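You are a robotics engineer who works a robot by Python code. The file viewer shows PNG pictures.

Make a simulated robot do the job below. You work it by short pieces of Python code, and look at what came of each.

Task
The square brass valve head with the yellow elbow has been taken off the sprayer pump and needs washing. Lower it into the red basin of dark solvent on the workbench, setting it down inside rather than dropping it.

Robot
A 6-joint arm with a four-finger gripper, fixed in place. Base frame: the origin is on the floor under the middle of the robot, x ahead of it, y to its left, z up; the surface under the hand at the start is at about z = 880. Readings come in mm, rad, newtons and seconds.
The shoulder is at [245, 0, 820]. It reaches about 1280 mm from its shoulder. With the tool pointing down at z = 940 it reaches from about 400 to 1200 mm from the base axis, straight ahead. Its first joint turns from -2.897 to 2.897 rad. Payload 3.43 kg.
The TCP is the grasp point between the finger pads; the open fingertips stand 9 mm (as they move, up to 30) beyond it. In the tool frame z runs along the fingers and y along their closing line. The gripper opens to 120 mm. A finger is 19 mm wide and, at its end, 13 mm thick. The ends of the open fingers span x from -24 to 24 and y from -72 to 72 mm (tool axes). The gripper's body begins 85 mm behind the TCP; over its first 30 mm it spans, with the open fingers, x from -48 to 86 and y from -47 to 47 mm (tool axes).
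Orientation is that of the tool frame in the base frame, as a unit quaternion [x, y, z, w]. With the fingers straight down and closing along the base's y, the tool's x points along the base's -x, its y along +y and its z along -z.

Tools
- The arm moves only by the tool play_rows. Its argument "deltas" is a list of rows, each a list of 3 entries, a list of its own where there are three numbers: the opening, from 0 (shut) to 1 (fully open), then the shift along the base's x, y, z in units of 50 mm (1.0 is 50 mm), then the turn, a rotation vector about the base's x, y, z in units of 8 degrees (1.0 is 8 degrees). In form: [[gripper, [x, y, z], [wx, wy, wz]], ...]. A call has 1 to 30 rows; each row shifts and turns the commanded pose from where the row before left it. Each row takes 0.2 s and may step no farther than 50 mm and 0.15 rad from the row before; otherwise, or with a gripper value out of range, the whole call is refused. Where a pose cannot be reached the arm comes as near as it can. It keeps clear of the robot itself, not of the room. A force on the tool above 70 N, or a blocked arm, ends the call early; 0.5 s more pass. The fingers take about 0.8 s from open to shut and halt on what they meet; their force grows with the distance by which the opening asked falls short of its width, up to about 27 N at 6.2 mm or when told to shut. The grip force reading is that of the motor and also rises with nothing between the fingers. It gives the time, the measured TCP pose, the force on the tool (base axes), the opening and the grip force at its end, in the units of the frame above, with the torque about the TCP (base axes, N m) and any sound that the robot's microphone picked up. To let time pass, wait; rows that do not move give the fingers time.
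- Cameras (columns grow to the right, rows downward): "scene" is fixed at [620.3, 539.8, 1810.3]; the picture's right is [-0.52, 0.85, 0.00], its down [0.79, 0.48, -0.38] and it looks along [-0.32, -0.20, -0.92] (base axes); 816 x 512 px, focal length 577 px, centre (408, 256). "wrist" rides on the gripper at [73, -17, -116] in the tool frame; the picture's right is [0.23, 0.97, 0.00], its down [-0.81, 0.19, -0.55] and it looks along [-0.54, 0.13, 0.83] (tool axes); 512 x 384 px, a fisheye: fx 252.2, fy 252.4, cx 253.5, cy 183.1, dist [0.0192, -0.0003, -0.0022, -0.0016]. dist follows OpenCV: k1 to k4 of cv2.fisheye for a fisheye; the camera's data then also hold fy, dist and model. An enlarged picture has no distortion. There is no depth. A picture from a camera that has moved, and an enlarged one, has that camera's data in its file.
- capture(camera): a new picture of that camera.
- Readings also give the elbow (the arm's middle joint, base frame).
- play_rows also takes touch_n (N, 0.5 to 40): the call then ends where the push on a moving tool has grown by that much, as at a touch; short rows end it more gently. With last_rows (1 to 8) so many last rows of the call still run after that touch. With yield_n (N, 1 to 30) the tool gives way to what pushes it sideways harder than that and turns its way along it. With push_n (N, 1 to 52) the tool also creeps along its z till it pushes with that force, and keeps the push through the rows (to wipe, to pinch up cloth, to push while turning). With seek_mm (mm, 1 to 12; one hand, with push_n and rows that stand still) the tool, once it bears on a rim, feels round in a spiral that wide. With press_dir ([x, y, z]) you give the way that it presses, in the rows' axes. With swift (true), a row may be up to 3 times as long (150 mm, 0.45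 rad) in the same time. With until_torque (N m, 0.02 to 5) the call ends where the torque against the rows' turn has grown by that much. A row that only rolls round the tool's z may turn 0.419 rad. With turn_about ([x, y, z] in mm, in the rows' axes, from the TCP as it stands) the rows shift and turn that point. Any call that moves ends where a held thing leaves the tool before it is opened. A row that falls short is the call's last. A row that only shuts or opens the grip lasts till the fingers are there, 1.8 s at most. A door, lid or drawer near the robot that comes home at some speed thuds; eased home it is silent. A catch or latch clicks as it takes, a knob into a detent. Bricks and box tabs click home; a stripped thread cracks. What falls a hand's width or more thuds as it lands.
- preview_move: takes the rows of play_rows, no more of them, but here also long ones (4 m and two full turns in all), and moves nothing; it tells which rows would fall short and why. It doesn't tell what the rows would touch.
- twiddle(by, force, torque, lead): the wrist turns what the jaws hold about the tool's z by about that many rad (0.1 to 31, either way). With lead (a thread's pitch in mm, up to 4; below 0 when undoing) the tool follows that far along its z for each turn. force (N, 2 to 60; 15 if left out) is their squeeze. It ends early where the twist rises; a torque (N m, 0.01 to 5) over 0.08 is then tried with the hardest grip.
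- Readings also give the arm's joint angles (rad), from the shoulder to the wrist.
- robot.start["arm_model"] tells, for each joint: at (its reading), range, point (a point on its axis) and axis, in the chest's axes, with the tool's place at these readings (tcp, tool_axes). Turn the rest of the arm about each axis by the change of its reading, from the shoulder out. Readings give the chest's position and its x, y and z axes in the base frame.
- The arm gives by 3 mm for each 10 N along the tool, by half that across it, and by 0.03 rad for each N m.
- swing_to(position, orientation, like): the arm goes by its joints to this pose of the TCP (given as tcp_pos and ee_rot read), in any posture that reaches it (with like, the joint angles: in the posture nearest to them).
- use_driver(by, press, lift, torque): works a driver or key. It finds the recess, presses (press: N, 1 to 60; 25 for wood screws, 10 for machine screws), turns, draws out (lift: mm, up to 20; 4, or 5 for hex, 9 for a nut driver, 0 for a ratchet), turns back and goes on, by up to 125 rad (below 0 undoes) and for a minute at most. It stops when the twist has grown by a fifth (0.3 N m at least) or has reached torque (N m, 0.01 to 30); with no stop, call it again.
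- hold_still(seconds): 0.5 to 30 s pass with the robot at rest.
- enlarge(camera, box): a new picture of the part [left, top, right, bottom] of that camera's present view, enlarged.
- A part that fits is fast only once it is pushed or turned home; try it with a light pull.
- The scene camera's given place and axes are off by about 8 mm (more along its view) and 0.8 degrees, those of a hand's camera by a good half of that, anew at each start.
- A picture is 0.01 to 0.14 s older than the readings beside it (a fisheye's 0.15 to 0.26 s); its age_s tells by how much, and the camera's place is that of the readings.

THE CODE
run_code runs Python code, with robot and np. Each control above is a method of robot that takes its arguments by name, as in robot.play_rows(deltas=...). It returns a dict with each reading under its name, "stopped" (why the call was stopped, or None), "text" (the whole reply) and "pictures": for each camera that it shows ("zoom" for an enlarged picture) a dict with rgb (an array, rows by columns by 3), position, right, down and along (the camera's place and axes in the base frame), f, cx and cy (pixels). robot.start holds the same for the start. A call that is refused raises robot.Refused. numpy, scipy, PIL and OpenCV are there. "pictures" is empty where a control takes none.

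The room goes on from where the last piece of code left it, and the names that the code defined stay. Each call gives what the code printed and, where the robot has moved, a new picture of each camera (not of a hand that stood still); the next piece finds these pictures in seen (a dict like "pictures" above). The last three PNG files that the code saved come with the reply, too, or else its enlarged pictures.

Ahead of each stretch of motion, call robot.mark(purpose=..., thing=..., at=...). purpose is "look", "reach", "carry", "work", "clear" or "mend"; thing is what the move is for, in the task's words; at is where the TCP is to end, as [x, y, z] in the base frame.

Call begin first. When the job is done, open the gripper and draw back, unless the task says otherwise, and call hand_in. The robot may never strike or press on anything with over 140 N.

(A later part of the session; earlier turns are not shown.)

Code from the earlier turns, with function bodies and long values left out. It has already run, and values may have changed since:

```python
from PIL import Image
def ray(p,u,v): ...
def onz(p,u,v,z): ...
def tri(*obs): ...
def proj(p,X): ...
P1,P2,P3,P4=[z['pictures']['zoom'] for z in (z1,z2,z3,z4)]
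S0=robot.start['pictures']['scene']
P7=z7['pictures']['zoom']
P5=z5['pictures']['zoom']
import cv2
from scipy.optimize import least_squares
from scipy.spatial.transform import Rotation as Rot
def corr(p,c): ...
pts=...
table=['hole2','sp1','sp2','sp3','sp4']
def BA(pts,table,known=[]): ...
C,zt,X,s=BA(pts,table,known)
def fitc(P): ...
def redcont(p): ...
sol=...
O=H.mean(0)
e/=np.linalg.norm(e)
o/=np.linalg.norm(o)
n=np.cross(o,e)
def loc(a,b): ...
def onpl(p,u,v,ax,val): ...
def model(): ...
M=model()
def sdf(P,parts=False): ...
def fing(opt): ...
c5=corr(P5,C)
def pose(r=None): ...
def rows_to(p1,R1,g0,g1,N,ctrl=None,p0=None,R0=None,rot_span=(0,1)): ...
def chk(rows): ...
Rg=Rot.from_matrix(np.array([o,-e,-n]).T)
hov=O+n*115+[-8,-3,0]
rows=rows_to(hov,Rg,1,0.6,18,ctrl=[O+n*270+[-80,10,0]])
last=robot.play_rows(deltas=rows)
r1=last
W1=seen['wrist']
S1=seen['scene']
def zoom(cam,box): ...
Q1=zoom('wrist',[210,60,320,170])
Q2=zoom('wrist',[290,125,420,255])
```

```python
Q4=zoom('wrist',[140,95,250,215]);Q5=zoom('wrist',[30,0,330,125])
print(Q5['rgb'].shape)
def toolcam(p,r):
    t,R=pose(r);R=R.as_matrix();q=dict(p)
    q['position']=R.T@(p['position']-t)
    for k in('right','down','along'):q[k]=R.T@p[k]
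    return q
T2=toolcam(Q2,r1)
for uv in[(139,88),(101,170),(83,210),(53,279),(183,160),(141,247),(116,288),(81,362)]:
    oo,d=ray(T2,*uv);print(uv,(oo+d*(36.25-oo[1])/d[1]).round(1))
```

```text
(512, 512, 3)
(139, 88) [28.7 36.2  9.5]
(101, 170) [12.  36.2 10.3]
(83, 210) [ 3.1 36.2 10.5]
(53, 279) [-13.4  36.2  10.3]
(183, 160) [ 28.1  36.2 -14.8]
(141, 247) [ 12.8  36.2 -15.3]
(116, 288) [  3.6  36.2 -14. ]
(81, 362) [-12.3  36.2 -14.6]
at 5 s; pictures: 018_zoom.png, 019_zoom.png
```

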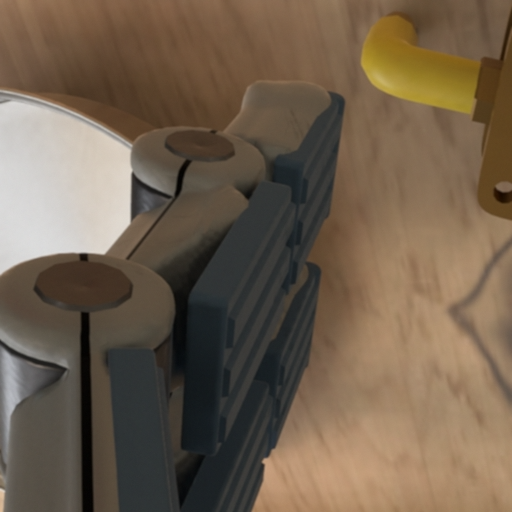

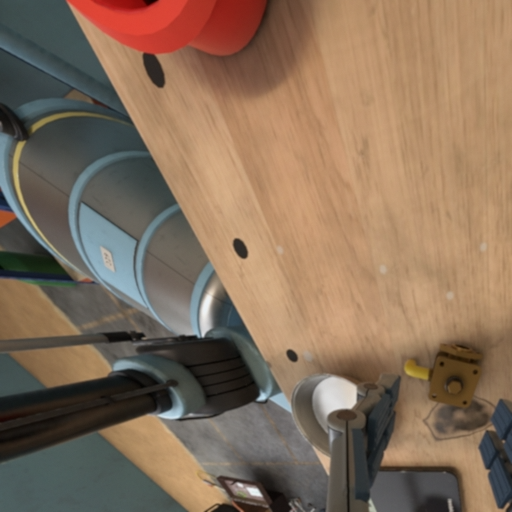

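```python
for k,uv in dict(h1=(198,365),h2=(237.5,200.5),h3=(410,241.5),h4=(356,399),hex=(304,321)).items(): pts[k]=pts[k][:2]+[(Q1,*uv)]
pts['sp3']=pts['sp3'][:2]+[(Q5,450,296)]
pts['hole2']=pts['hole2'][:2]+[(Q5,154,69)]
pts['hole']=[(S0,361.3,277.3),(Q5,240,248)]
pts['hole3']=[(S0,292,292),(Q5,292,355)]
pts['sp5']=[(S0,350,381),(P5,242,72),(Q5,383,269)]
pts['ov1']=[(P1,527,257),(P4,369,241),(Q1,252,101)]
pts['ov2']=[(P1,499,409),(P4,407,294),(Q1,424,143)]
table=['hole2','hole','hole3','sp1','sp2','sp3','sp4','sp5']
T4=toolcam(Q4,r1)
# (pic,u,v,side,xindex,base?)
fo=[(T2,139,88,1,2,0),(T2,101,170,1,1,0),(T2,83,210,1,-1,0),(T2,53,279,1,-2,0),(T2,183,160,1,2,1),(T2,141,247,1,1,1),(T2,116,288,1,-1,1),(T2,81,362,1,-2,1),
(T4,345,99,-1,2,0),(T4,330,212,-1,1,0),(T4,321,268,-1,-1,0),(T4,310,355,-1,-2,0),(T4,303,164,-1,2,1),(T4,274,447,-1,-2,1)]
def BA2():
    names=list(pts)
    x0=np.r_[np.zeros(12),880,20,25,5.5,23.5,36.25,np.concatenate([tri(*pts[n])[0] for n in names])]
    def res(x,v=False):
        c=x[:12];r=list(c/np.array([5,5,8,.008,.008,.008,3,3,4,.005,.005,.005]))
        r.append((x[12]-880)/5);r.append((x[17]-36.25)/0.7);r.append((x[16]-23.5)/0.7)
        for i,n in enumerate(names):
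            X=x[18+3*i:21+3*i]
            for p,u,vv in pts[n]:
                e=(proj(corr(p,c),X)-[u,vv])/p['f']
                r+=list(e/(0.0007 if p['cam']=='s' else 0.002))
                if v:print(n,p['cam'],(e*1000).round(1),end=';')
            if n in table: r.append((X[2]-x[12])/0.3)
        for p,u,vv,sd,xi,b in fo:
            X=[np.sign(xi)*x[14+abs(xi)],sd*x[17],x[13]-b*x[14]]
            e=(proj(corr(p,c),X)-[u,vv])/p['f'];r+=list(e/0.003)
            if v:print('f',(e*1000).round(1),end=';')
        return np.array(r)
    s=least_squares(res,x0,loss='soft_l1',x_scale='jac');res(s.x,True);print()
    return s.x[:12],s.x[12:18],{n:s.x[18+3*i:21+3*i] for i,n in enumerate(names)},s
C2,ex,X2,s=BA2();print(C2,ex,s.cost)
for k in X2:print(k,X2[k].round(1))
t,R=pose(r1)
for k in('h1','h2','h3','h4','hex'):print(k,R.inv().apply(X2[k]-t))
```

```text
nut s [0.1 0. ];nut w [-0.2 -0. ];piston s [-0.2 -0.1];piston w [0.7 0. ];red s [-0. -0.];red w [0.2 0. ];rodb s [-0.1 -0. ];rodb w [0.7 0. ];rods s [-0.1 -0.1];rods w [0.6 0. ];hole2 s [1.4 0.3];hole2 w [-0.3  0.7];hole2 w [-0.8  0.7];bolt s [-0.3 -0. ];bolt w [ 1.2 -0.1];sp1 s [ 0.1 -0. ];sp1 w [-0.3  0.2];sp2 s [-0.1  0.1];sp2 w [ 0.1 -0.9];sp3 s [-0.5  0. ];sp3 w [-0.6  0.4];sp3 w [-0.  -0.9];sp4 s [0.2 0.1];sp4 w [-1.9  0. ];h1 s [-0.1  0.3];h1 w [ 0.3 -0.1];h1 w [-0.7 -0.1];h2 s [-0.1  0.2];h2 w [-0.5 -0. ];h2 w [-0.3 -0.4];h3 s [-0.1  0.1];h3 w [-0.1  0.1];h3 w [-0.2 -0.2];h4 s [0.1 0.3];h4 w [ 0.7 -0.1];h4 w [-0.9  0.4];hex s [0.1 0.2];hex w [-0.4 -0.1];hex w [-0.4  0. ];hole s [-0.1 -0.5];hole w [ 1.1 -0.4];hole3 s [0.1 0.2];hole3 w [-0.5  0.5];sp5 s [ 3.  -1.1];sp5 w [-0.9  0.7];sp5 w [1.4 0.8];ov1 s [-0.3 -0.3];ov1 w [-0.5  0.1];ov1 w [ 0.8 -0.7];ov2 s [-0.1 -0.3];ov2 w [-0.5 -0.2];ov2 w [ 0.8 -0.2];f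 [0.2 1. ];f [ 2.7 -0.4];f [ 3.1 -0.8];f [ 3.3 -3.2];f [-0.7 -3.2];f [-4.5 -0.5];f [-0.4  2.1];f [-1.9 -0.7];f [-1.1 -1.1];f [-1.9 -1.5];f [-0.6 -2.5];f [-2.6  3. ];f [8.6 4.4];f [0.9 9.8];
[ 3.875  1.77  -4.708 -0.003  0.013 -0.008 -4.607 -1.933  1.086 -0.007
 -0.008 -0.005] [882.84   24.712  26.579   4.821  22.669  36.425] 25.428202375211622
nut [279.4 494.8 900.9]
piston [306.9 457.7 916.9]
red [320.9 488.7 900.9]
rodb [336.8 495.  902.9]
rods [381.4 477.6 948.4]
hole2 [281.8 393.  882.8]
bolt [152.7 579.  900.3]
sp1 [472.8 565.3 882.8]
sp2 [465.7 611.5 882.9]
sp3 [596.  417.5 882.8]
sp4 [608.1 533.6 882.8]
h1 [647.2 331.9 926.7]
h2 [632.3 366.7 926.7]
h3 [666.5 381.4 919.9]
h4 [681.1 346.7 920.4]
hex [658.7 357.3 932. ]
hole [366.8 309.2 882.9]
hole3 [451.6 225.  882.8]
sp5 [521.6 393.4 882.9]
ov1 [622.5 380.5 909.6]
ov2 [657.6 395.3 901.2]
h1 [-22.341  -3.701 111.73 ]
h2 [ 15.532  -3.886 111.326]
h3 [ 15.728  33.96  111.05 ]
h4 [-21.919  33.83  111.007]
hex [ -3.469  15.402 102.444]
at 5 s; pictures: none, as the robot has not moved
```

```python
def frame(H):
    O=H.mean(0);e=(H[0]+H[1]-H[2]-H[3]);e/=np.linalg.norm(e);o=(H[1]+H[2]-H[0]-H[3]);o-=e*(o@e);o/=np.linalg.norm(o);return O,o,e,np.cross(o,e)
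O,o,e,n=frame(np.array([X2[k] for k in('h1','h2','h3','h4')]));B=np.array([o,e,n]).T;print(O,B)
Rg=Rot.from_matrix(np.array([o,-e,-n]).T)
g=O+n*19
rows=rows_to(g,Rg,0.6,0.6,8,ctrl=[O+n*70]);chk(rows)
robot.mark(purpose='reach',thing='square brass valve head',at=g.round().tolist())
last=robot.play_rows(deltas=rows);print(g,last['text'])
r2=last
Q6=zoom('wrist',[185,80,345,240])
```

```text
[656.778 356.663 923.423] [[-0.397 -0.904  0.158]
 [ 0.918 -0.39   0.075]
 [-0.006  0.175  0.985]]
max step 14.89603463541324 0.0025832900058609305
[659.781 358.087 942.13 ] time_s: 6.5
tcp_pos: [661.2, 356.9, 939.7]
ee_rot: [0.548, 0.832, -0.074, -0.048]
contact_force: [-0.1, -0.2, -0.6]
torque: [-0.01, 0.0, 0.02]
grip_width: 72.5
grasp_force: 0.0
joint angles: [-0.691, 0.093, 0.0, 1.859, 0.047, 1.724, 1.859]
elbow: [281.1, 30.4, 1316.9]
joints allow a turn about the tool's z of: [1.047, -4.712]
chest position: [256.2, 7.3, 818.1]
chest axes: [[0.9999, 0.0002, -0.0136], [-0.0003, 1.0, -0.009], [0.0136, 0.009, 0.9999]]
at 7 s; pictures: scene, wrist, 021_zoom.png
```

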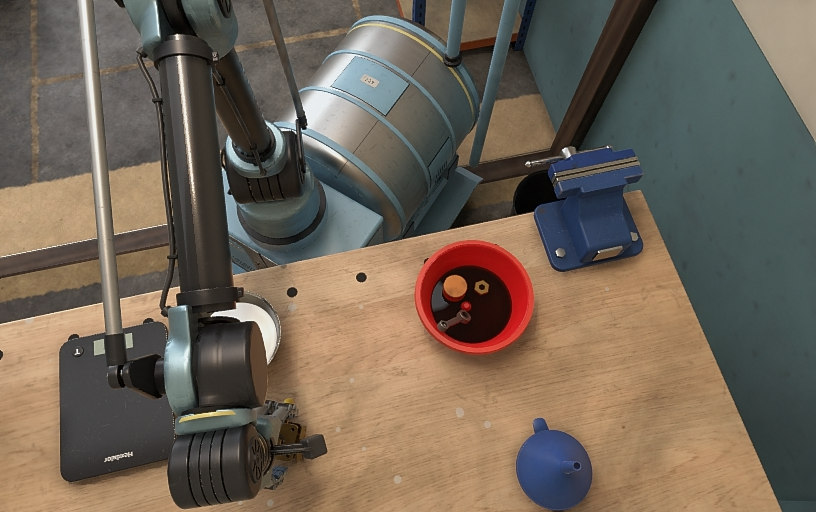

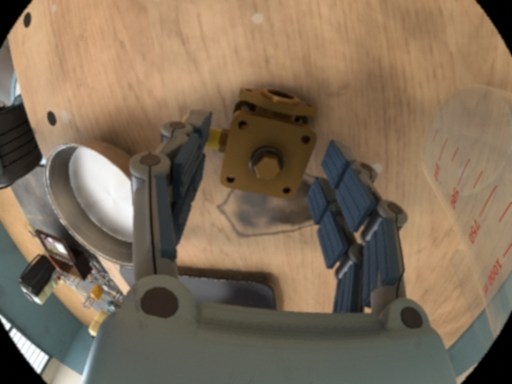

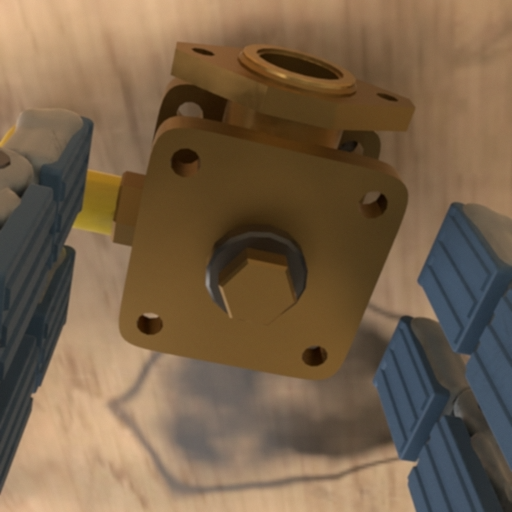

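```python
for k,uv in dict(h1=(150,323),h2=(186,162),h3=(374,204),h4=(315,356),hex=(258,290),ov1=(203,51),ov2=(388,97)).items():
    print(k,proj(corr(Q6,C2),X2[k]),uv); pts[k]=pts[k][:3]+[(Q6,*uv)]
import io,contextlib
with contextlib.redirect_stdout(io.StringIO()): C3,ex,X3,s=BA2()
print(C3,ex,s.cost)
t,R=pose(r2)
for k in('h1','h2','h3','h4','hex','ov1','ov2'):print(k,X3[k].round(1),R.inv().apply(X3[k]-t))
for k in('nut','piston','red','rodb','rods'):print(k,X3[k].round(1))
```

```text
h1 [141.446 330.55 ] (150, 323)
h2 [177.648 165.347] (186, 162)
h3 [370.792 209.35 ] (374, 204)
h4 [310.252 364.112] (315, 356)
hex [253.306 296.602] (258, 290)
ov1 [196.999  51.77 ] (203, 51)
ov2 [385.909  97.996] (388, 97)
[ 2.425  0.728 -8.833 -0.004  0.016 -0.008 -5.729 -1.615 -1.448 -0.005
 -0.001 -0.001] [881.937  25.03   27.22    4.916  23.078  37.052] 31.723240951022177
h1 [647.6 332.3 923.7] [-17.218 -19.073  19.71 ]
h2 [632.6 367.6 924.4] [ 21.127 -19.084  18.896]
h3 [667.1 382.3 917.4] [21.085 19.11  19.251]
h4 [681.9 347.2 917.5] [-17.026  18.897  19.234]
hex [659.  357.9 929.7] [ 1.797  0.149 10.161]
ov1 [622.6 381.5 907.7] [ 37.903 -19.706  36.01 ]
ov2 [658.1 396.4 899.1] [37.564 19.647 37.665]
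nut [277.8 496.8 900.4]
piston [305.5 459.4 916.3]
red [319.5 490.7 900.3]
rodb [335.5 497.  902.3]
rods [380.4 479.3 948. ]
at 7 s; pictures: none, as the robot has not moved
```

```python
d=(o*1.6+n*0.8)/50
robot.mark(purpose='reach',thing='square brass valve head',at=(t+d*50).round().tolist())
Z=[0,0,0]
last=robot.play_rows(deltas=[[0.54,d.tolist(),Z],[0.48,Z,Z],[0.44,Z,Z],[0.40,Z,Z],[0.33,Z,Z],[0.33,Z,Z],[0.33,Z,Z]]);print(last['text'])
r3=last
Q7=zoom('wrist',[185,80,345,240])
```

```text
time_s: 8.0
tcp_pos: [659.9, 358.5, 941.6]
ee_rot: [0.547, 0.832, -0.075, -0.048]
contact_force: [-0.7, -1.1, 1.3]
mean force: [0.49, -0.21, 1.16]
torque: [0.02, 0.01, 0.01]
grip_width: 52.3
grasp_force: 26.5
joint angles: [-0.695, 0.094, 0.0, 1.855, 0.047, 1.728, 1.862]
elbow: [281.4, 29.2, 1315.6]
joints allow a turn about the tool's z of: [1.047, -4.712]
chest position: [256.1, 7.3, 818.2]
chest axes: [[0.9999, 0.0001, -0.0135], [-0.0003, 1.0, -0.0089], [0.0135, 0.009, 0.9999]]
at 8 s; pictures: scene, wrist, 024_zoom.png
```

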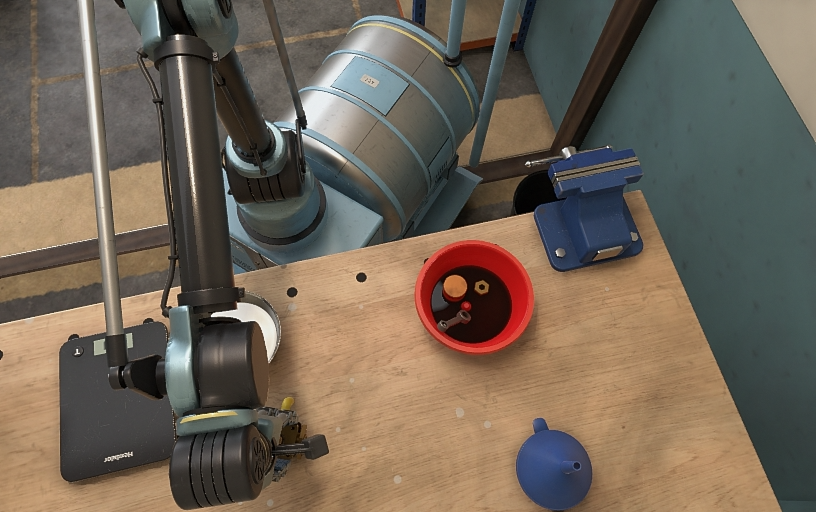

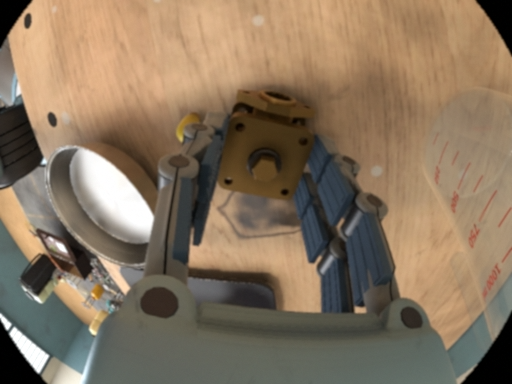

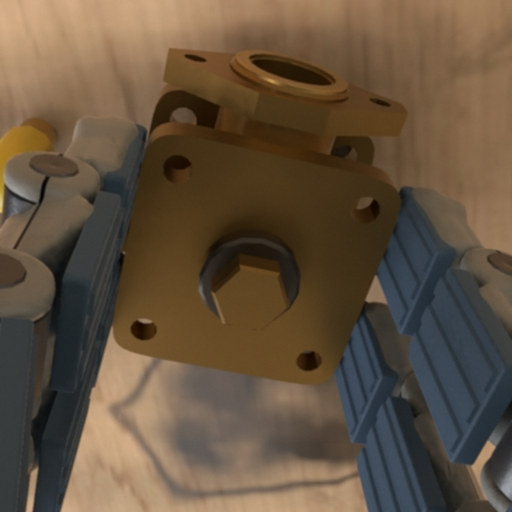

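```python
for z in (936,940,944):
    print(z,[np.round(fitc(np.array([onz(corr(p,C3),u,v,z) for u,v in redcont(p)])),1) for p in (P2,P3)])
for z in (892,896,900):
    print(z,[np.round(fitc(np.array([onz(corr(p,C3),u,v,z) for u,v in L])),1) for p,L in sol.values()])
sh=np.mean([X3[k]-X[k] for k in('nut','piston','red','rodb')],0);print(sh)
bc=np.array([307.5,495.5])+sh[:2]
cyl=[(x+sh[0],y+sh[1],r,z+sh[2]) for x,y,r,z in[(274.5,497,12.5,901.5),(301.9,459.8,19.5,917.5),(315.9,490.7,10,901),(331,497,13,909),(345,491.5,6,921),(360,485.5,6,936),(376.4,479.3,10,954)]]
Mw=M@B.T
Fl=np.array([[w,s*y,nn] for w in(-24,24) for s in(-1,1) for y,nn in((41.5,-8),(45,20))])@B.T
gx,gy=np.meshgrid(np.arange(-20,15,1.),np.arange(20,40,1.));G=np.c_[gx.ravel()+bc[0],gy.ravel()+bc[1],np.zeros(gx.size)]
for zf in(885,889,893):
  print('lowest point at',zf)
  for yaw in range(-10,35,5):
    R=Rot.from_euler('z',yaw,degrees=True).as_matrix();off=[0,0,zf-Mw[:,2].min()]
    d=sdf(G[:,None]+(np.r_[Mw,Fl]@R.T+off)[None]).min(1);i=d.argmax()
    print(yaw,(G[i,:2]-bc),d[i].round(1),sdf(G[i]+Mw@R.T+off,True).min(1)[:5].round(1),sdf(G[i]+Fl@R.T+off).min().round(1))
t,R=pose()
robot.mark(purpose='carry',thing='square brass valve head',at=[308,526,946])
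last=robot.play_rows(deltas=rows_to(t+[-2,0,35],R,0.33,0.33,5));print(last['text'])
r4=last;Q8=zoom('wrist',[185,80,345,240])
```

```text
936 [array([309.9, 495.1,  96.6]), array([313.3, 495.7,  97.9])]
940 [array([311.3, 495.3,  96.1]), array([311.5, 495.1,  96.9])]
944 [array([312.7, 495.5,  95.7]), array([309.7, 494.6,  95.9])]
892 [array([309.3, 495.6,  68.5]), array([312.9, 496.1,  69.4])]
896 [array([310.6, 495.8,  68.2]), array([311.3, 495.7,  68.8])]
900 [array([312. , 496. ,  67.9]), array([309.7, 495.2,  68.1])]
[ 3.573 -0.107 -0.796]
lowest point at 885
-10 [ 1. 33.] -3.8 [-3.8 -3.5 19.6  2.3 -3.3] -0.2
-5 [ 0. 32.] -3.1 [-3.1 -3.1 16.8  1.5 -2.8] -0.0
0 [ 0. 31.] -2.8 [-2.4 -2.1 13.8 -0.  -2.8] -0.2
5 [-1. 30.] -2.4 [-1.5 -2.4 11.4 -1.1 -2.4] 0.1
10 [-1. 30.] -1.9 [-1.5 -1.6  9.7 -1.9 -1.9] -0.6
15 [-1. 31.] -2.3 [-2.3 -1.7  9.5 -2.3 -0.8] -2.1
20 [-3. 31.] -2.4 [-2.4 -2.1  9.  -2.2  0.5] -2.4
25 [-4. 31.] -3.1 [-2.3 -2.8  8.7 -3.1  1. ] -2.8
30 [-5. 31.] -4.0 [-2.2 -3.8  8.6 -4.   1.3] -3.2
lowest point at 889
-10 [-1. 33.] -2.7 [-2.7 -1.4 20.1  2.8 -2.7] 2.2
-5 [-3. 32.] -1.8 [-1.8 -1.4 17.8  2.4 -1.8] 2.6
0 [-5. 31.] -1.0 [-1.  -1.  15.3  2.  -0.8] 2.9
5 [-3. 31.] -1.0 [-1.  -1.  12.8  0.7 -0.7] 1.3
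10 [-1. 31.] -1.0 [-0.9 -1.  10.7 -1.  -1. ] 0.0
15 [-12.  28.] -1.0 [-0.3 -1.   9.6  2.3  3.6] 3.4
20 [-12.  27.] -1.1 [ 0.7 -1.1  6.9  1.   3.8] 3.3
25 [-11.  27.] -1.1 [ 0.8 -1.1  5.5 -0.5  3.6] 2.5
30 [-12.  28.] -1.1 [-0.4 -1.1  6.2 -0.3  5.2] 0.7
lowest point at 893
-10 [-1. 34.] -1.8 [-1.5  2.1 21.1  3.8 -1.8] 2.9
-5 [-3. 33.] -0.9 [-0.7  2.5 18.7  3.3 -0.9] 3.2
0 [-5. 32.] -0.1 [-0.1  2.6 16.2  2.9  0.1] 3.5
5 [-6. 31.] 0.4 [ 0.4  3.  13.6  2.3  0.9] 3.5
10 [-9. 29.] 1.6 [ 1.6  2.6 11.   1.7  1.7] 4.8
15 [-11.  28.] 1.6 [1.8 1.7 9.2 1.6 3. ] 4.9
20 [-14.  26.] 1.2 [1.4 1.2 6.8 1.6 4.4] 5.8
25 [-16.  25.] 1.2 [1.7 1.2 5.2 1.8 5.9] 5.5
30 [-18.  23.] 1.2 [1.6 1.2 2.9 1.6 7. ] 6.0
time_s: 9.4
tcp_pos: [657.5, 358.2, 977.8]
ee_rot: [0.547, 0.832, -0.074, -0.047]
contact_force: [-0.1, -0.1, -2.6]
torque: [0.02, 0.0, -0.03]
grip_width: 52.3
grasp_force: 27.3
joint angles: [-0.698, 0.072, 0.0, 1.777, 0.045, 1.726, 1.866]
elbow: [270.6, 22.7, 1316.4]
joints allow a turn about the tool's z of: [1.047, -4.887]
chest position: [256.2, 7.3, 818.1]
chest axes: [[0.9999, 0.0001, -0.0136], [-0.0002, 1.0, -0.009], [0.0136, 0.009, 0.9999]]
at 9 s; pictures: scene, wrist, 027_zoom.png
```

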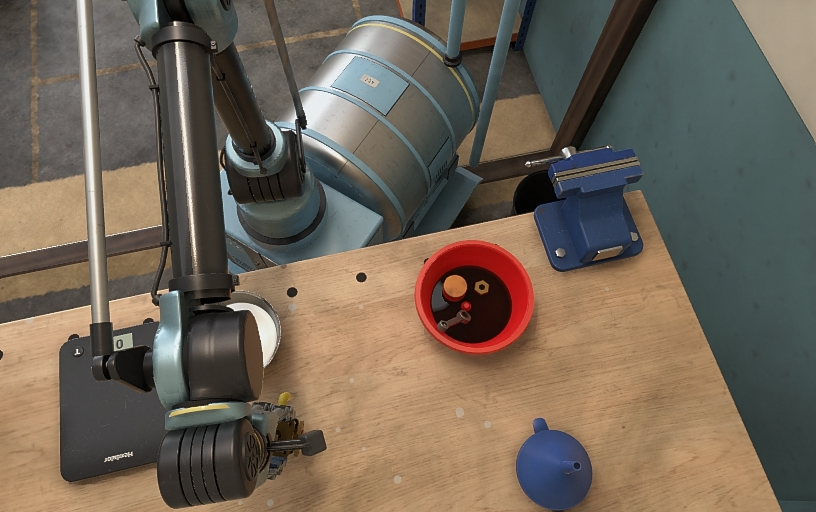

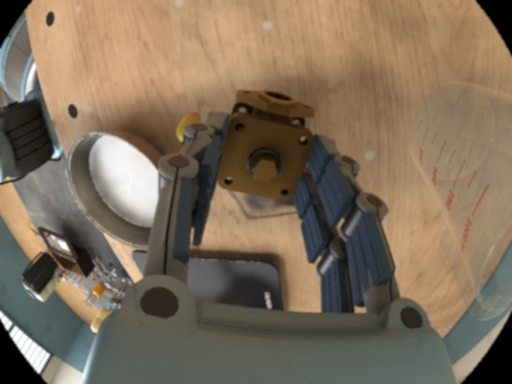

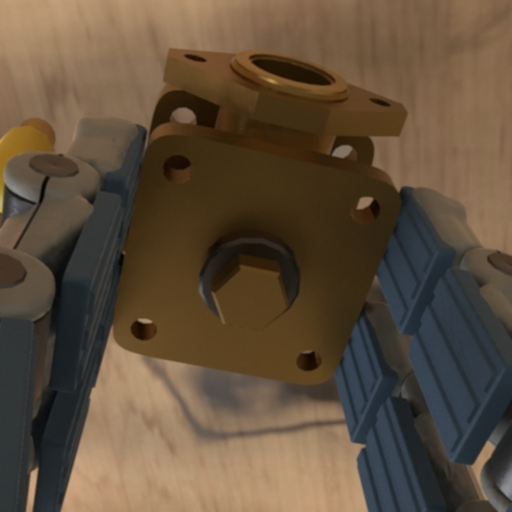

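```python
Rz=Rot.from_euler('z',7,degrees=True);Rp=Rz*Rg
Op=np.r_[bc+[-3,30.5],927];tp=Op+Rz.apply(n)*20.8
hv=np.r_[tp[:2],1028]
rows=rows_to(hv,Rp,0.33,0.33,17,ctrl=[[640,365,1080],[335,517,1100]]);chk(rows)
print(tp,robot.preview_move(deltas=rows)['text'])
robot.mark(purpose='carry',thing='square brass valve head',at=tp.round().tolist())
last=robot.play_rows(deltas=rows);print(last['text'])
r5=last;Q9=zoom('wrist',[150,50,370,270]);Q10=zoom('scene',[405,230,565,365])
```

```text
max step 32.29256394628494 0.009244284653737138
[311.146 527.84  947.479] every row is in reach
time_s: 13.1
tcp_pos: [311.2, 528.5, 1029.2]
ee_rot: [0.496, 0.864, -0.077, -0.04]
contact_force: [-0.3, -0.7, -1.6]
torque: [-0.01, 0.01, -0.02]
grip_width: 52.3
grasp_force: 26.8
joint angles: [-1.415, 0.01, 0.0, 1.667, 0.119, 1.674, 2.463]
elbow: [241.6, 6.8, 1317.7]
joints allow a turn about the tool's z of: [0.524, -5.411]
chest position: [256.0, 7.4, 818.2]
chest axes: [[0.9999, 0.0, -0.0134], [-0.0002, 1.0, -0.0091], [0.0134, 0.0091, 0.9999]]
at 13 s; pictures: scene, wrist, 031_zoom.png, 032_zoom.png
```

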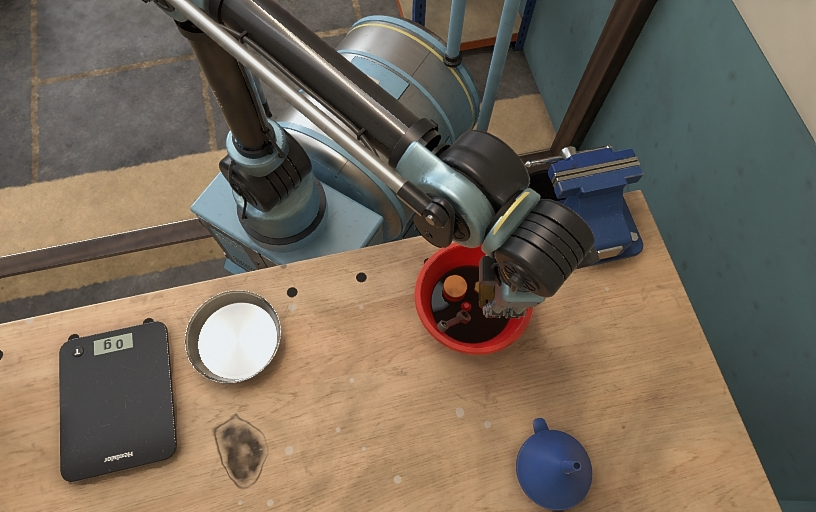

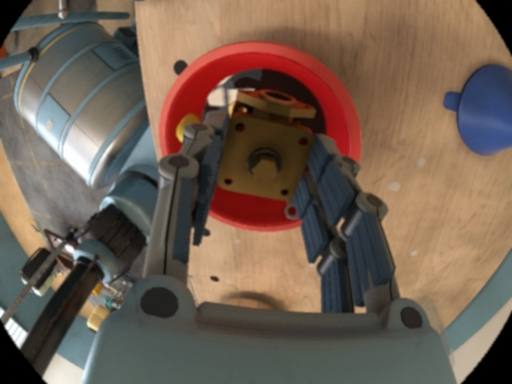

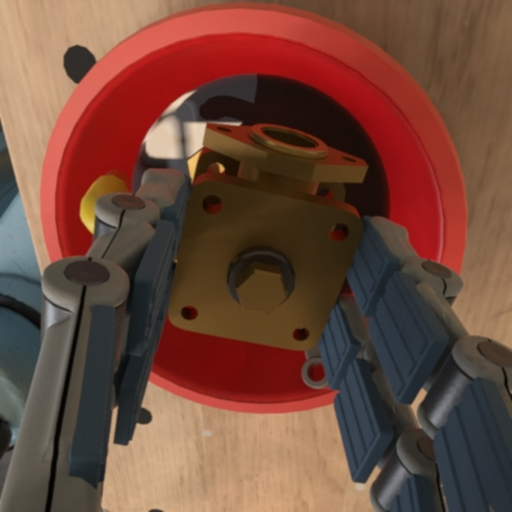

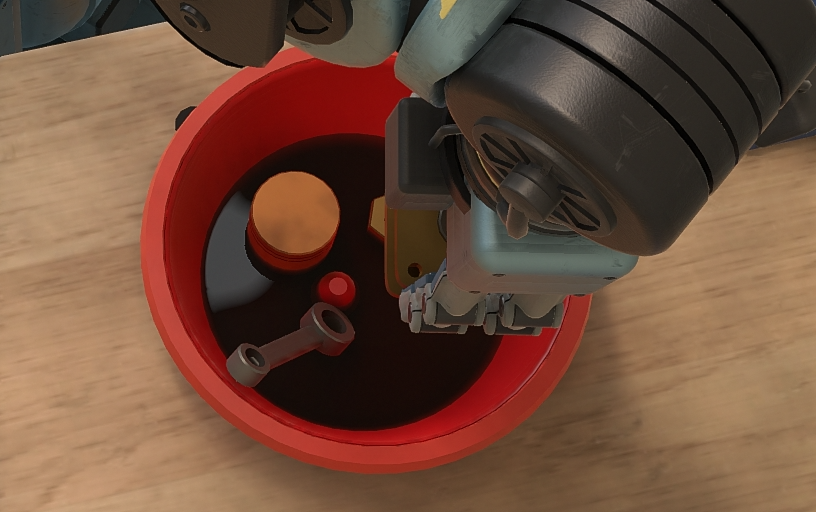

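```python
c9=corr(Q9,C3)
im=Q9['rgb'].astype(int);m=((im[...,0]>1.9*im[...,1])&(im[...,0]>90)).astype(np.uint8)
cs,_=cv2.findContours(m,cv2.RETR_EXTERNAL,cv2.CHAIN_APPROX_NONE);allp=np.concatenate([c[:,0] for c in cs if len(c)>100])
Pw=np.array([onz(c9,u,v,940) for u,v in allp]);rr=np.hypot(*(Pw[:,:2]-bc).T)
hull=cv2.convexHull(allp)[:,0]
for z in(932,936,940,944,948):
    Pw=np.array([onz(c9,u,v,z) for u,v in hull]);f=fitc(Pw);print(z,np.round(f,1),np.std(np.hypot(Pw[:,0]-f[0],Pw[:,1]-f[1])).round(2))
print('rods',proj(c9,X3['rods']),onz(c9,317,372,948),X3['rods'])
Ps=np.array([onz(c9,u,v,896) for u,v in[(132,180),(150,128),(195,90),(255,74),(320,92),(365,133),(387,185)]]);print('solvent',np.round(fitc(Ps),1),np.hypot(*(Ps[:,:2]-bc).T))
W5=seen['wrist'];W5['cam']='w'
print('spots',onz(corr(W5,C3),394,187,882),X3['sp1'],onz(corr(W5,C3),421,148,882),X3['sp2'])
# head in the tool frame
T8=corr(toolcam(Q8,r4),C3)
hl=np.array([[-19,19,0],[19,19,0],[19,-19,0],[-19,-19,0],[0,0,9],[35.7,19.6,-17.3],[35.7,-19.6,-17.7]])
uv=np.array([(143.5,328),(177.5,169),(365.5,209),(308.5,360),(250,294),(195,58),(380,102)])
def rs(x): return np.concatenate([proj(T8,Rot.from_rotvec(x[3:]).apply(h*[1,-1,-1])+x[:3])-q for h,q in zip(hl,uv)])
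sx=least_squares(rs,[0,0,20,0,0,0]);print(sx.x,sx.fun.round(1));HX=sx.x
def head2w(P,r=None):
    t,R=pose(r);return R.apply(Rot.from_rotvec(HX[3:]).apply(np.array(P)*[1,-1,-1])+HX[:3])+t
h4=head2w(hl[3]);print('h4',h4,onz(corr(Q10,C3),415,270,h4[2]))
print('O',head2w([0,0,0]),'tip',head2w([0,54,-50]),head2w(M)[:,2].min())
Image.fromarray(Q9['rgb']).resize((1024,1024),Image.BICUBIC).save('a.png')
```

```text
932 [315.4 491.  100.9] 0.53
936 [314.6 492.8  99. ] 0.52
940 [313.8 494.6  97.1] 0.51
944 [313.  496.5  95.2] 0.5
948 [312.2 498.3  93.4] 0.49
rods [312.189 370.603] [382.532 480.537 948.   ] [380.406 479.267 948.005]
solvent [312.9 495.3  68.6] [66.837 67.194 66.427 67.476 67.841 68.496 69.545]
spots [474.247 568.821 882.   ] [472.245 567.747 881.938] [450.088 623.703 882.   ] [465.113 614.234 881.971]
[-0.353 -0.047 19.753  0.005  0.001 -0.003] [ 0.3  0.5  0.2 -0.5 -0.8  0.6  0.1 -0.1  0.2  0.1 -0.  -0.2  0.2 -0.2]
h4 [ 334.221  519.41  1006.472] [ 333.141  519.267 1006.472]
O [ 308.464  526.327 1009.755] tip [255.09  494.695 970.175] 969.373727760662
at 13 s; pictures: a.png
```

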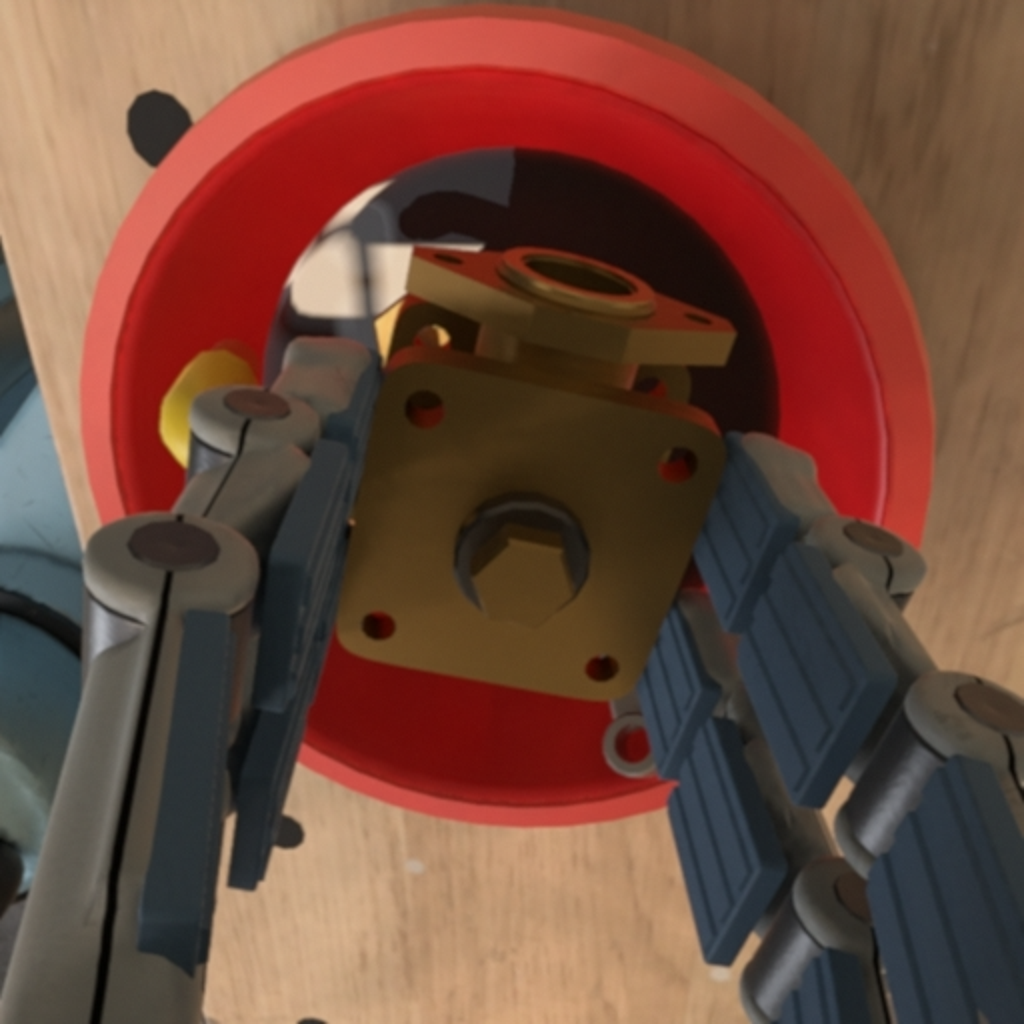

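```python
t,R=pose()
robot.mark(purpose='carry',thing='square brass valve head',at=[313,528,946])
last=robot.play_rows(deltas=rows_to(t+[1.5,-0.2,-55],R,0.33,0.33,6));print(last['text'])
print('O',head2w([0,0,0]),head2w(M)[:,2].min())
if not last['stopped'] and abs(last['contact_force'][2]+2.3)<2:
    d=np.clip(np.array([310,526.1])-head2w([0,0,0])[:2],-2,2)/2/50
    rows=[[0.33,[d[0],d[1],-3.5/50],Z]]*2+[[0.33,[0,0,-3/50],Z]]*2+[[0.33,[0,0,-1.5/50],Z]]*14
    last=robot.play_rows(deltas=rows,touch_n=3);print(last['text'])
    print('O',head2w([0,0,0]),head2w(M)[:,2].min())
r6=last;Q11=zoom('wrist',[130,30,390,290]);Q12=zoom('scene',[405,230,565,365])
```

```text
time_s: 14.6
tcp_pos: [312.4, 529.9, 973.6]
ee_rot: [0.496, 0.864, -0.077, -0.04]
contact_force: [0.2, -0.4, -2.9]
torque: [-0.02, -0.03, -0.01]
grip_width: 52.3
grasp_force: 27.3
joint angles: [-1.414, 0.031, 0.0, 1.792, 0.119, 1.674, 2.461]
elbow: [246.8, 13.9, 1319.6]
joints allow a turn about the tool's z of: [0.524, -5.411]
chest position: [256.0, 7.4, 818.2]
chest axes: [[0.9999, 0.0, -0.0134], [-0.0001, 1.0, -0.0091], [0.0134, 0.0091, 0.9999]]
O [309.664 527.727 954.155] 913.773727760662
time_s: 17.2
tcp_pos: [313.1, 525.1, 952.7]
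ee_rot: [0.496, 0.864, -0.077, -0.04]
contact_force: [0.0, 0.6, -0.9]
torque: [-0.01, -0.01, 0.01]
grip_width: 52.3
grasp_force: 27.1
joint angles: [-1.41, 0.037, 0.0, 1.84, 0.119, 1.676, 2.457]
elbow: [247.1, 16.3, 1320.5]
joints allow a turn about the tool's z of: [0.524, -5.411]
chest position: [256.0, 7.4, 818.2]
chest axes: [[0.9999, 0.0, -0.0134], [-0.0001, 1.0, -0.0091], [0.0134, 0.0091, 0.9999]]
stopped in row 10: the force on the tool changed by as much as was asked; the commanded pose now lies on the row's line, as far along as the tool got
O [310.364 522.927 933.255] 892.873727760662
at 17 s; pictures: scene, wrist, 036_zoom.png, 037_zoom.png
```

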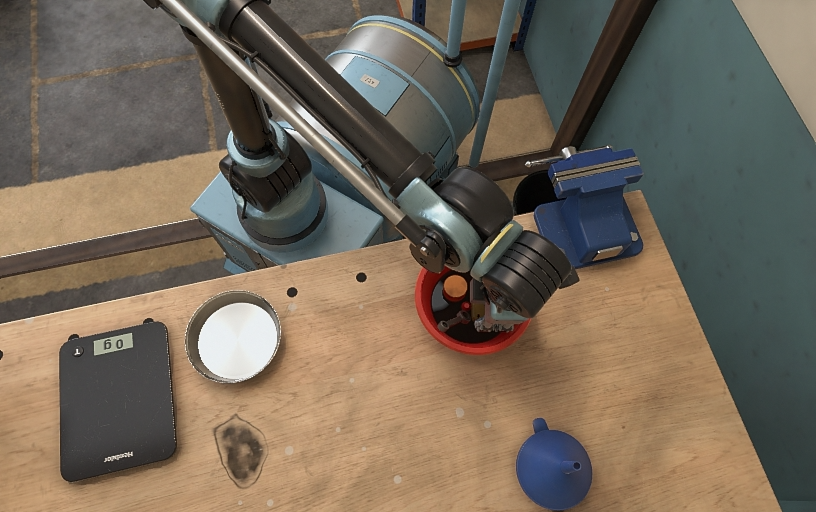

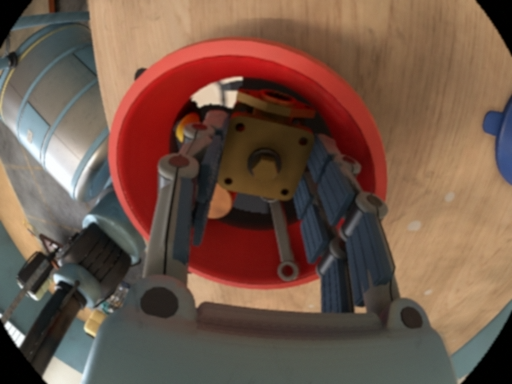

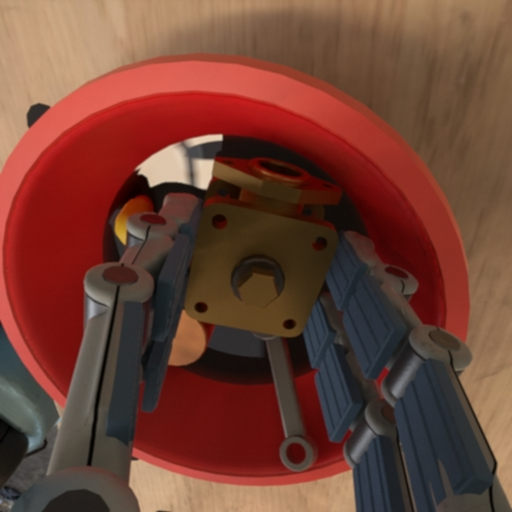

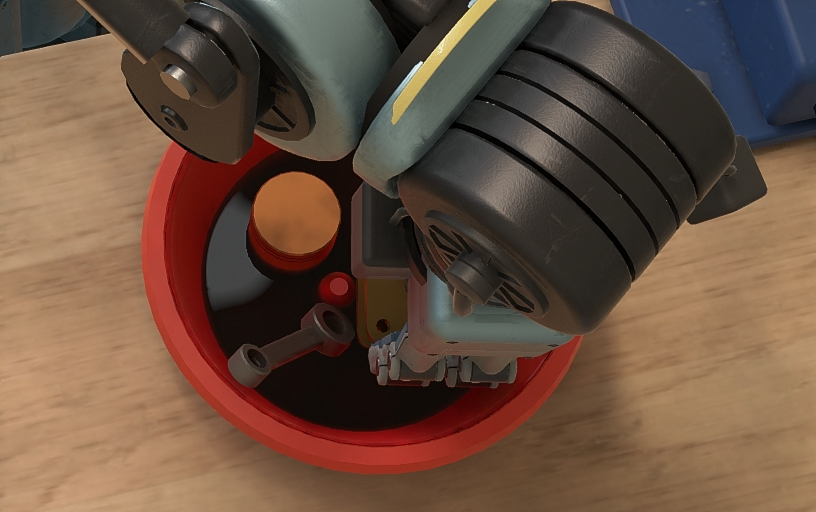

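```python
h=robot.hold_still(seconds=0.6);print(h['text'])
Wd=head2w(M);D=sdf(Wd-[2,0,0],True)
for nm,d in zip(['wall','nut','piston','red','rodb','rod'],D):print(nm,d.min().round(1),M[d.argmin()],Wd[d.argmin()].round(1))
Q13=zoom('wrist',[185,80,345,240]);Q14=zoom('scene',[435,280,525,345])
h4=head2w(hl[3]);print('h4',h4,onz(corr(Q12,C3),383,326,h4[2]))
```

```text
time_s: 17.8
tcp_pos: [313.2, 525.1, 952.7]
ee_rot: [0.496, 0.864, -0.077, -0.04]
contact_force: [-0.4, 0.2, -1.0]
mean force: [-0.07, -0.18, -1.08]
torque: [-0.02, -0.04, -0.02]
grip_width: 52.3
grasp_force: 27.1
joint angles: [-1.41, 0.037, 0.0, 1.84, 0.119, 1.674, 2.457]
elbow: [247.1, 16.3, 1320.5]
chest position: [256.0, 7.4, 818.2]
chest axes: [[0.9999, 0.0, -0.0134], [-0.0001, 1.0, -0.0091], [0.0134, 0.0091, 0.9999]]
wall 3.6 [ 35.5 -24.  -22.5] [309.3 563.3 906.6]
nut 2.7 [  0.  26. -35.] [283.  506.7 903.4]
piston 8.7 [-26.  20. -35.] [301.3 487.2 902.5]
red -1.4 [-26.  -4. -35.] [321.7 499.2 898.2]
rodb -3.5 [-26. -16. -35.] [331.8 505.2 896.1]
rod 15.8 [-26. -20. -29.] [336.1 507.7 901.3]
h4 [336.121 516.01  929.972] [334.73  517.368 929.972]
at 18 s; pictures: scene, wrist, 040_zoom.png, 041_zoom.png
```

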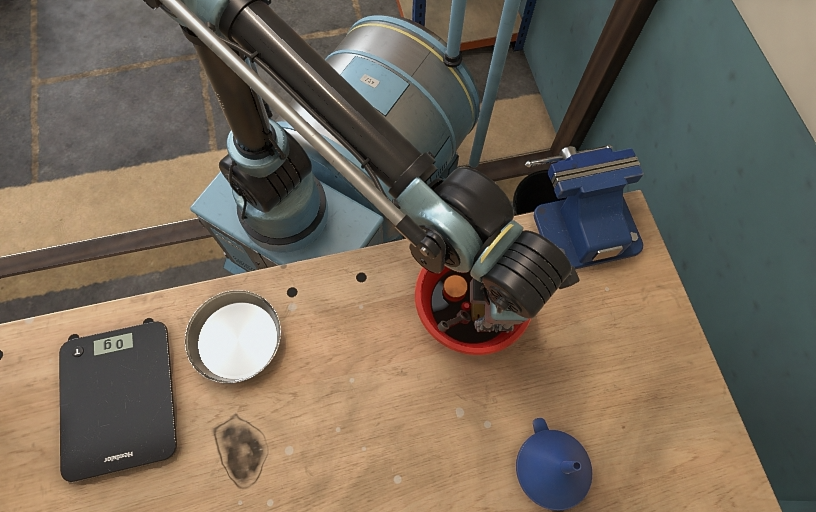

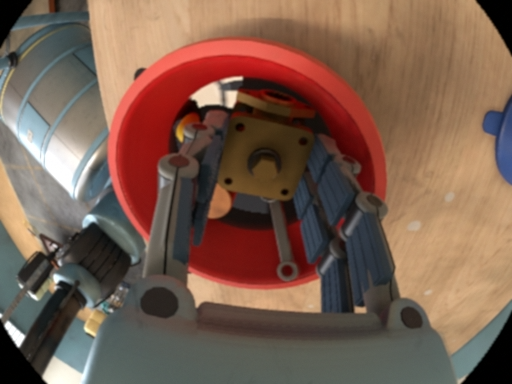

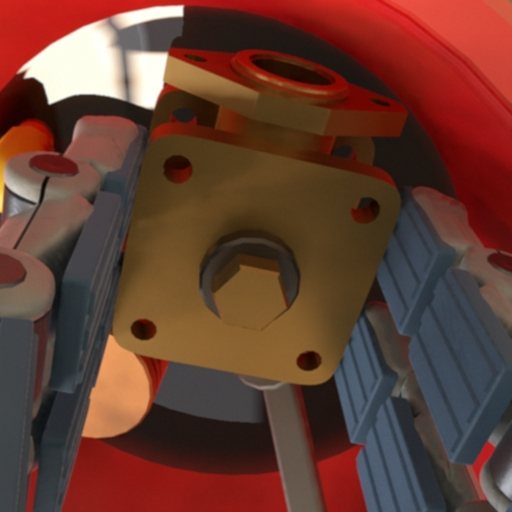

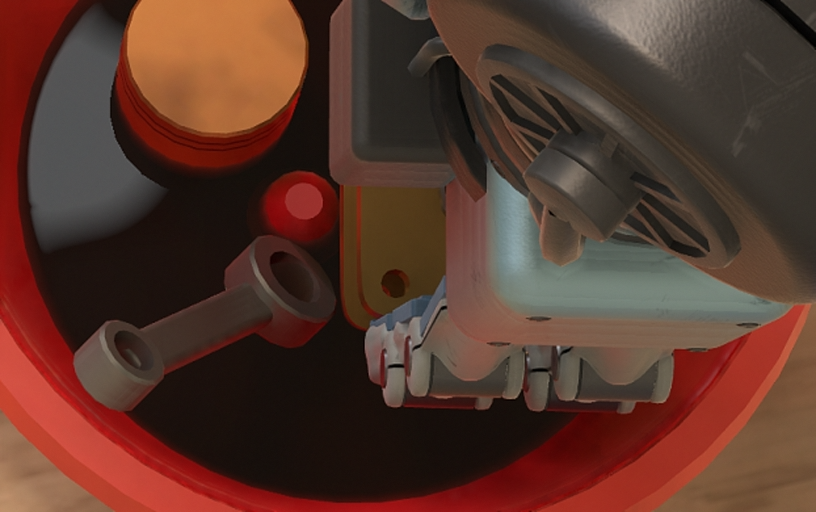

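```python
a=np.hstack([p['rgb'][95:195,0:100] for p in(Q8,Q13)]);Image.fromarray(a).resize((1200,600),Image.BICUBIC).save('a.png')
Q15=zoom('scene',[455,296,495,328])
im=np.clip((Q15['rgb']/255.)**0.55*300,0,255).astype(np.uint8).copy()
c=corr(Q15,C3);dd=np.array([-1.4,1.35,0])
for Pm,col in((M[M[:,2]==-35],(0,255,0)),(M[M[:,2]==-29],(0,255,255)),(M[M[:,2]==0],(255,255,255))):
    for P in head2w(Pm):cv2.circle(im,tuple(int(x) for x in proj(c,P+dd).round()),2,col,-1)
Image.fromarray(im).save('b.png')
im=np.clip((P7['rgb']/255.)**0.45*330,0,255).astype(np.uint8);Image.fromarray(im[30:500,140:640]).resize((1000,940),Image.BICUBIC).save('c.png')
```

```text
at 18 s; pictures: a.png, b.png, c.png
```

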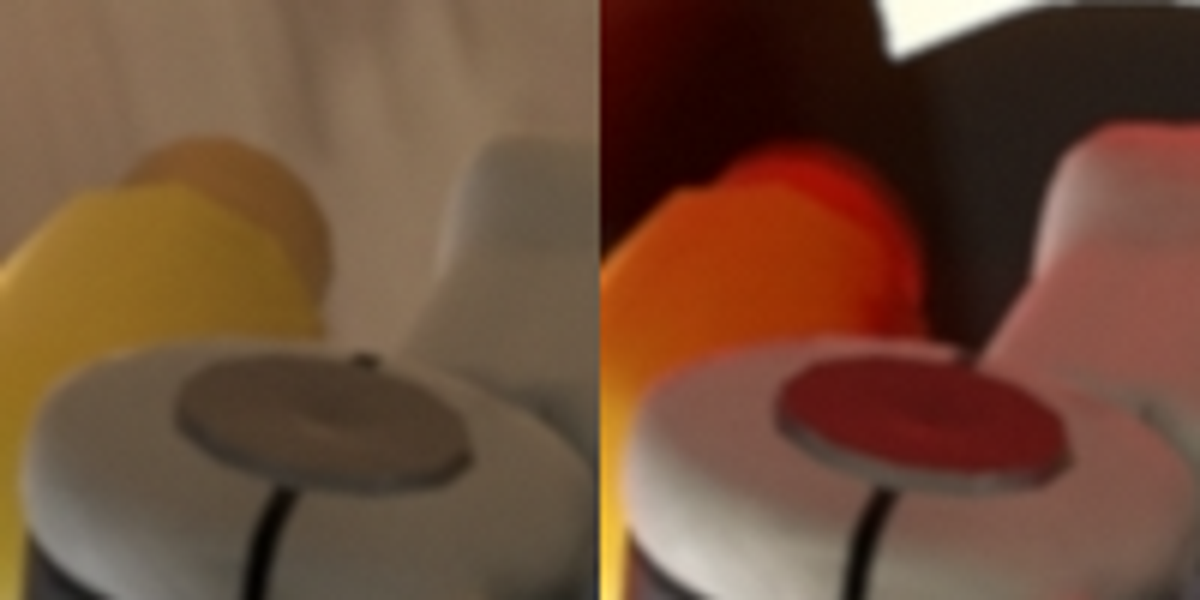

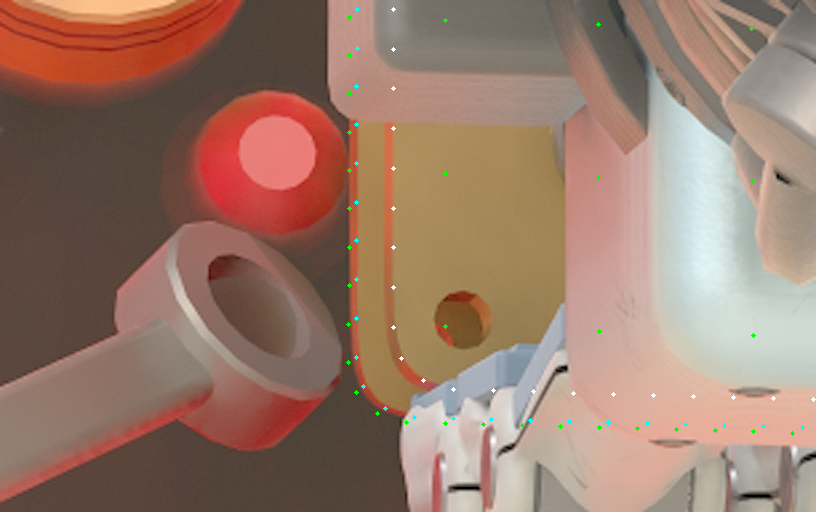

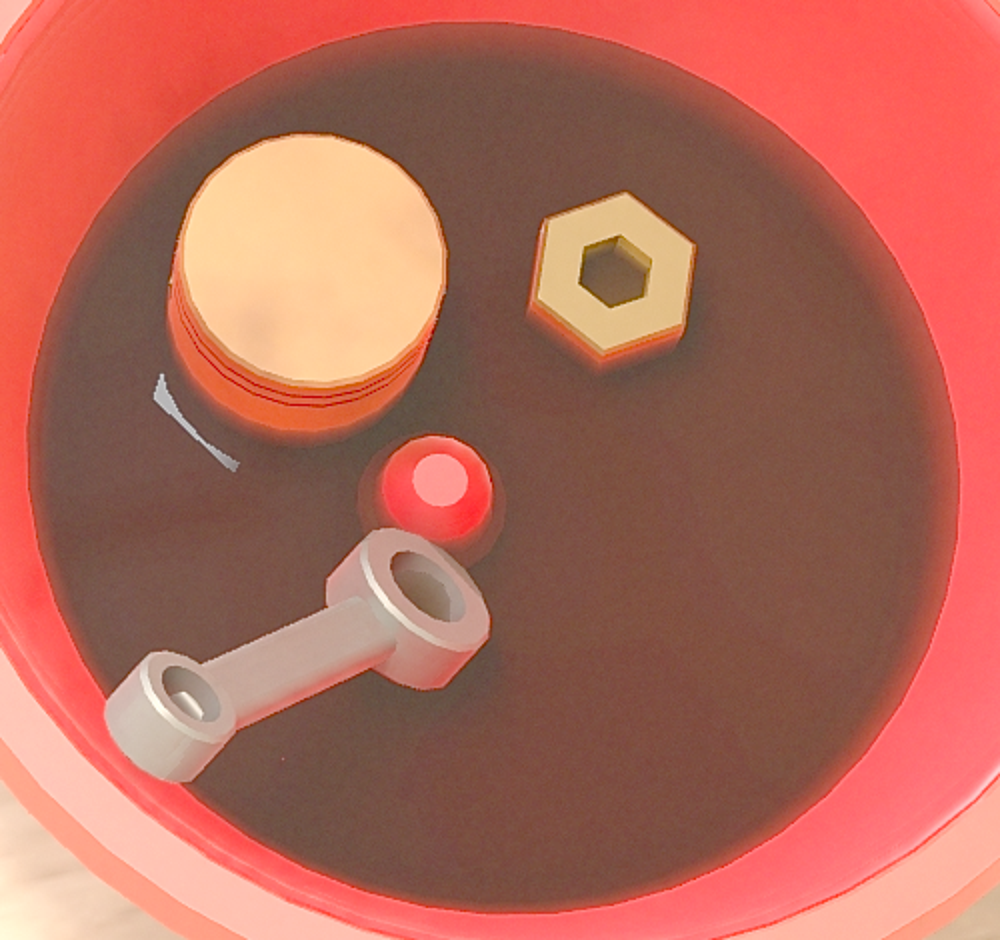

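```python
c7=corr(P7,C3)
nutv=np.array([onz(c7,140+u/2,30+v/2,900.4)[:2] for u,v in[(626,192),(696,243),(686,324),(604,357),(532,302),(544,222)]]);print(nutv,np.linalg.norm(nutv-nutv.mean(0),axis=1))
ed=[[t_,s_*26,nn] for t_ in np.arange(-20,21,1.) for s_ in(-1,1) for nn in(-35,)]+[[s_*26,t_,-35] for t_ in np.arange(-20,21,1.) for s_ in(-1,1)]
M2=np.r_[M,ed];F2=np.array([[w,s*y,nn] for w in(-24,24) for s in(-1,1) for y,nn in((41.5,-8),(45,20))])
Wd=head2w(M2)+dd;Fd=head2w(F2)+dd;Oc=head2w([0,0,0])+dd;oc=head2w([1,0,0])-head2w([0,0,0]);ec=head2w([0,1,0])-head2w([0,0,0]);print(oc,ec)
ec[2]=0;ec/=np.linalg.norm(ec)
nc=nutv.mean(0);NN=(nutv+np.roll(nutv,1,0))/2-nc;nd=np.linalg.norm(NN,axis=1);NN/=nd[:,None]
def clear(P,F):
    w=sdf(P,True)[0].min();wf=sdf(F,True)[0].min()
    nut=np.maximum(((P[:,:2]-nc)@NN.T-nd).max(1),P[:,2]-900.4).min()
    r=np.hypot(*(P[:,:2]-X3['red'][:2]).T);red=(r-np.interp(P[:,2],[892,895,900.3,901],[11.5,9,4.5,0])).min()
    return np.round([w,wf,nut,red],1)
print('now',clear(Wd,Fd))
for dz in(-4,-7):
  for do in(1,2,3,4):
    print(dz,do,[(de,clear(Wd+oc*do+ec*de+[0,0,dz],Fd+oc*do+ec*de+[0,0,dz]).tolist()) for de in(-4,-2,0)])
```

```text
[[266.135 492.44 ]
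 [267.648 505.15 ]
 [279.557 509.976]
 [290.481 502.172]
 [288.657 488.988]
 [276.763 484.383]] [12.971 13.226 12.862 13.249 13.281 12.883]
[-0.507  0.862 -0.005] [-0.849 -0.498  0.178]
now [2.4 4.  3.  2.6]
-4 1 [(-4, [-1.7, -0.9, -0.3, 0.8]), (-2, [-0.8, 0.5, -0.9, 0.5]), (0, [0.1, 1.8, -0.9, 0.2])]
-4 2 [(-4, [-2.5, -1.5, -0.3, 1.8]), (-2, [-1.6, -0.1, -0.9, 1.5]), (0, [-0.8, 1.2, -0.9, 1.2])]
-4 3 [(-4, [-3.3, -2.1, -0.3, 2.8]), (-2, [-2.5, -0.8, -0.9, 2.5]), (0, [-1.6, 0.5, -0.9, 2.2])]
-4 4 [(-4, [-4.2, -2.8, -0.3, 3.8]), (-2, [-3.3, -1.4, -0.9, 3.5]), (0, [-2.4, -0.1, -0.9, 3.2])]
-7 1 [(-4, [-2.9, -2.0, -0.3, -1.7]), (-2, [-2.0, -0.6, -2.1, -2.0]), (0, [-1.1, 0.7, -3.9, -2.3])]
-7 2 [(-4, [-3.7, -2.6, -0.3, -0.7]), (-2, [-2.8, -1.3, -2.1, -1.0]), (0, [-1.9, 0.0, -3.9, -1.3])]
-7 3 [(-4, [-4.5, -3.3, -0.3, 0.3]), (-2, [-3.6, -1.9, -2.1, -0.0]), (0, [-2.7, -0.6, -3.9, -0.3])]
-7 4 [(-4, [-5.3, -3.9, -0.3, 1.3]), (-2, [-4.4, -2.6, -2.1, 1.0]), (0, [-3.6, -1.3, -3.9, 0.7])]
at 18 s; pictures: none, as the robot has not moved
```

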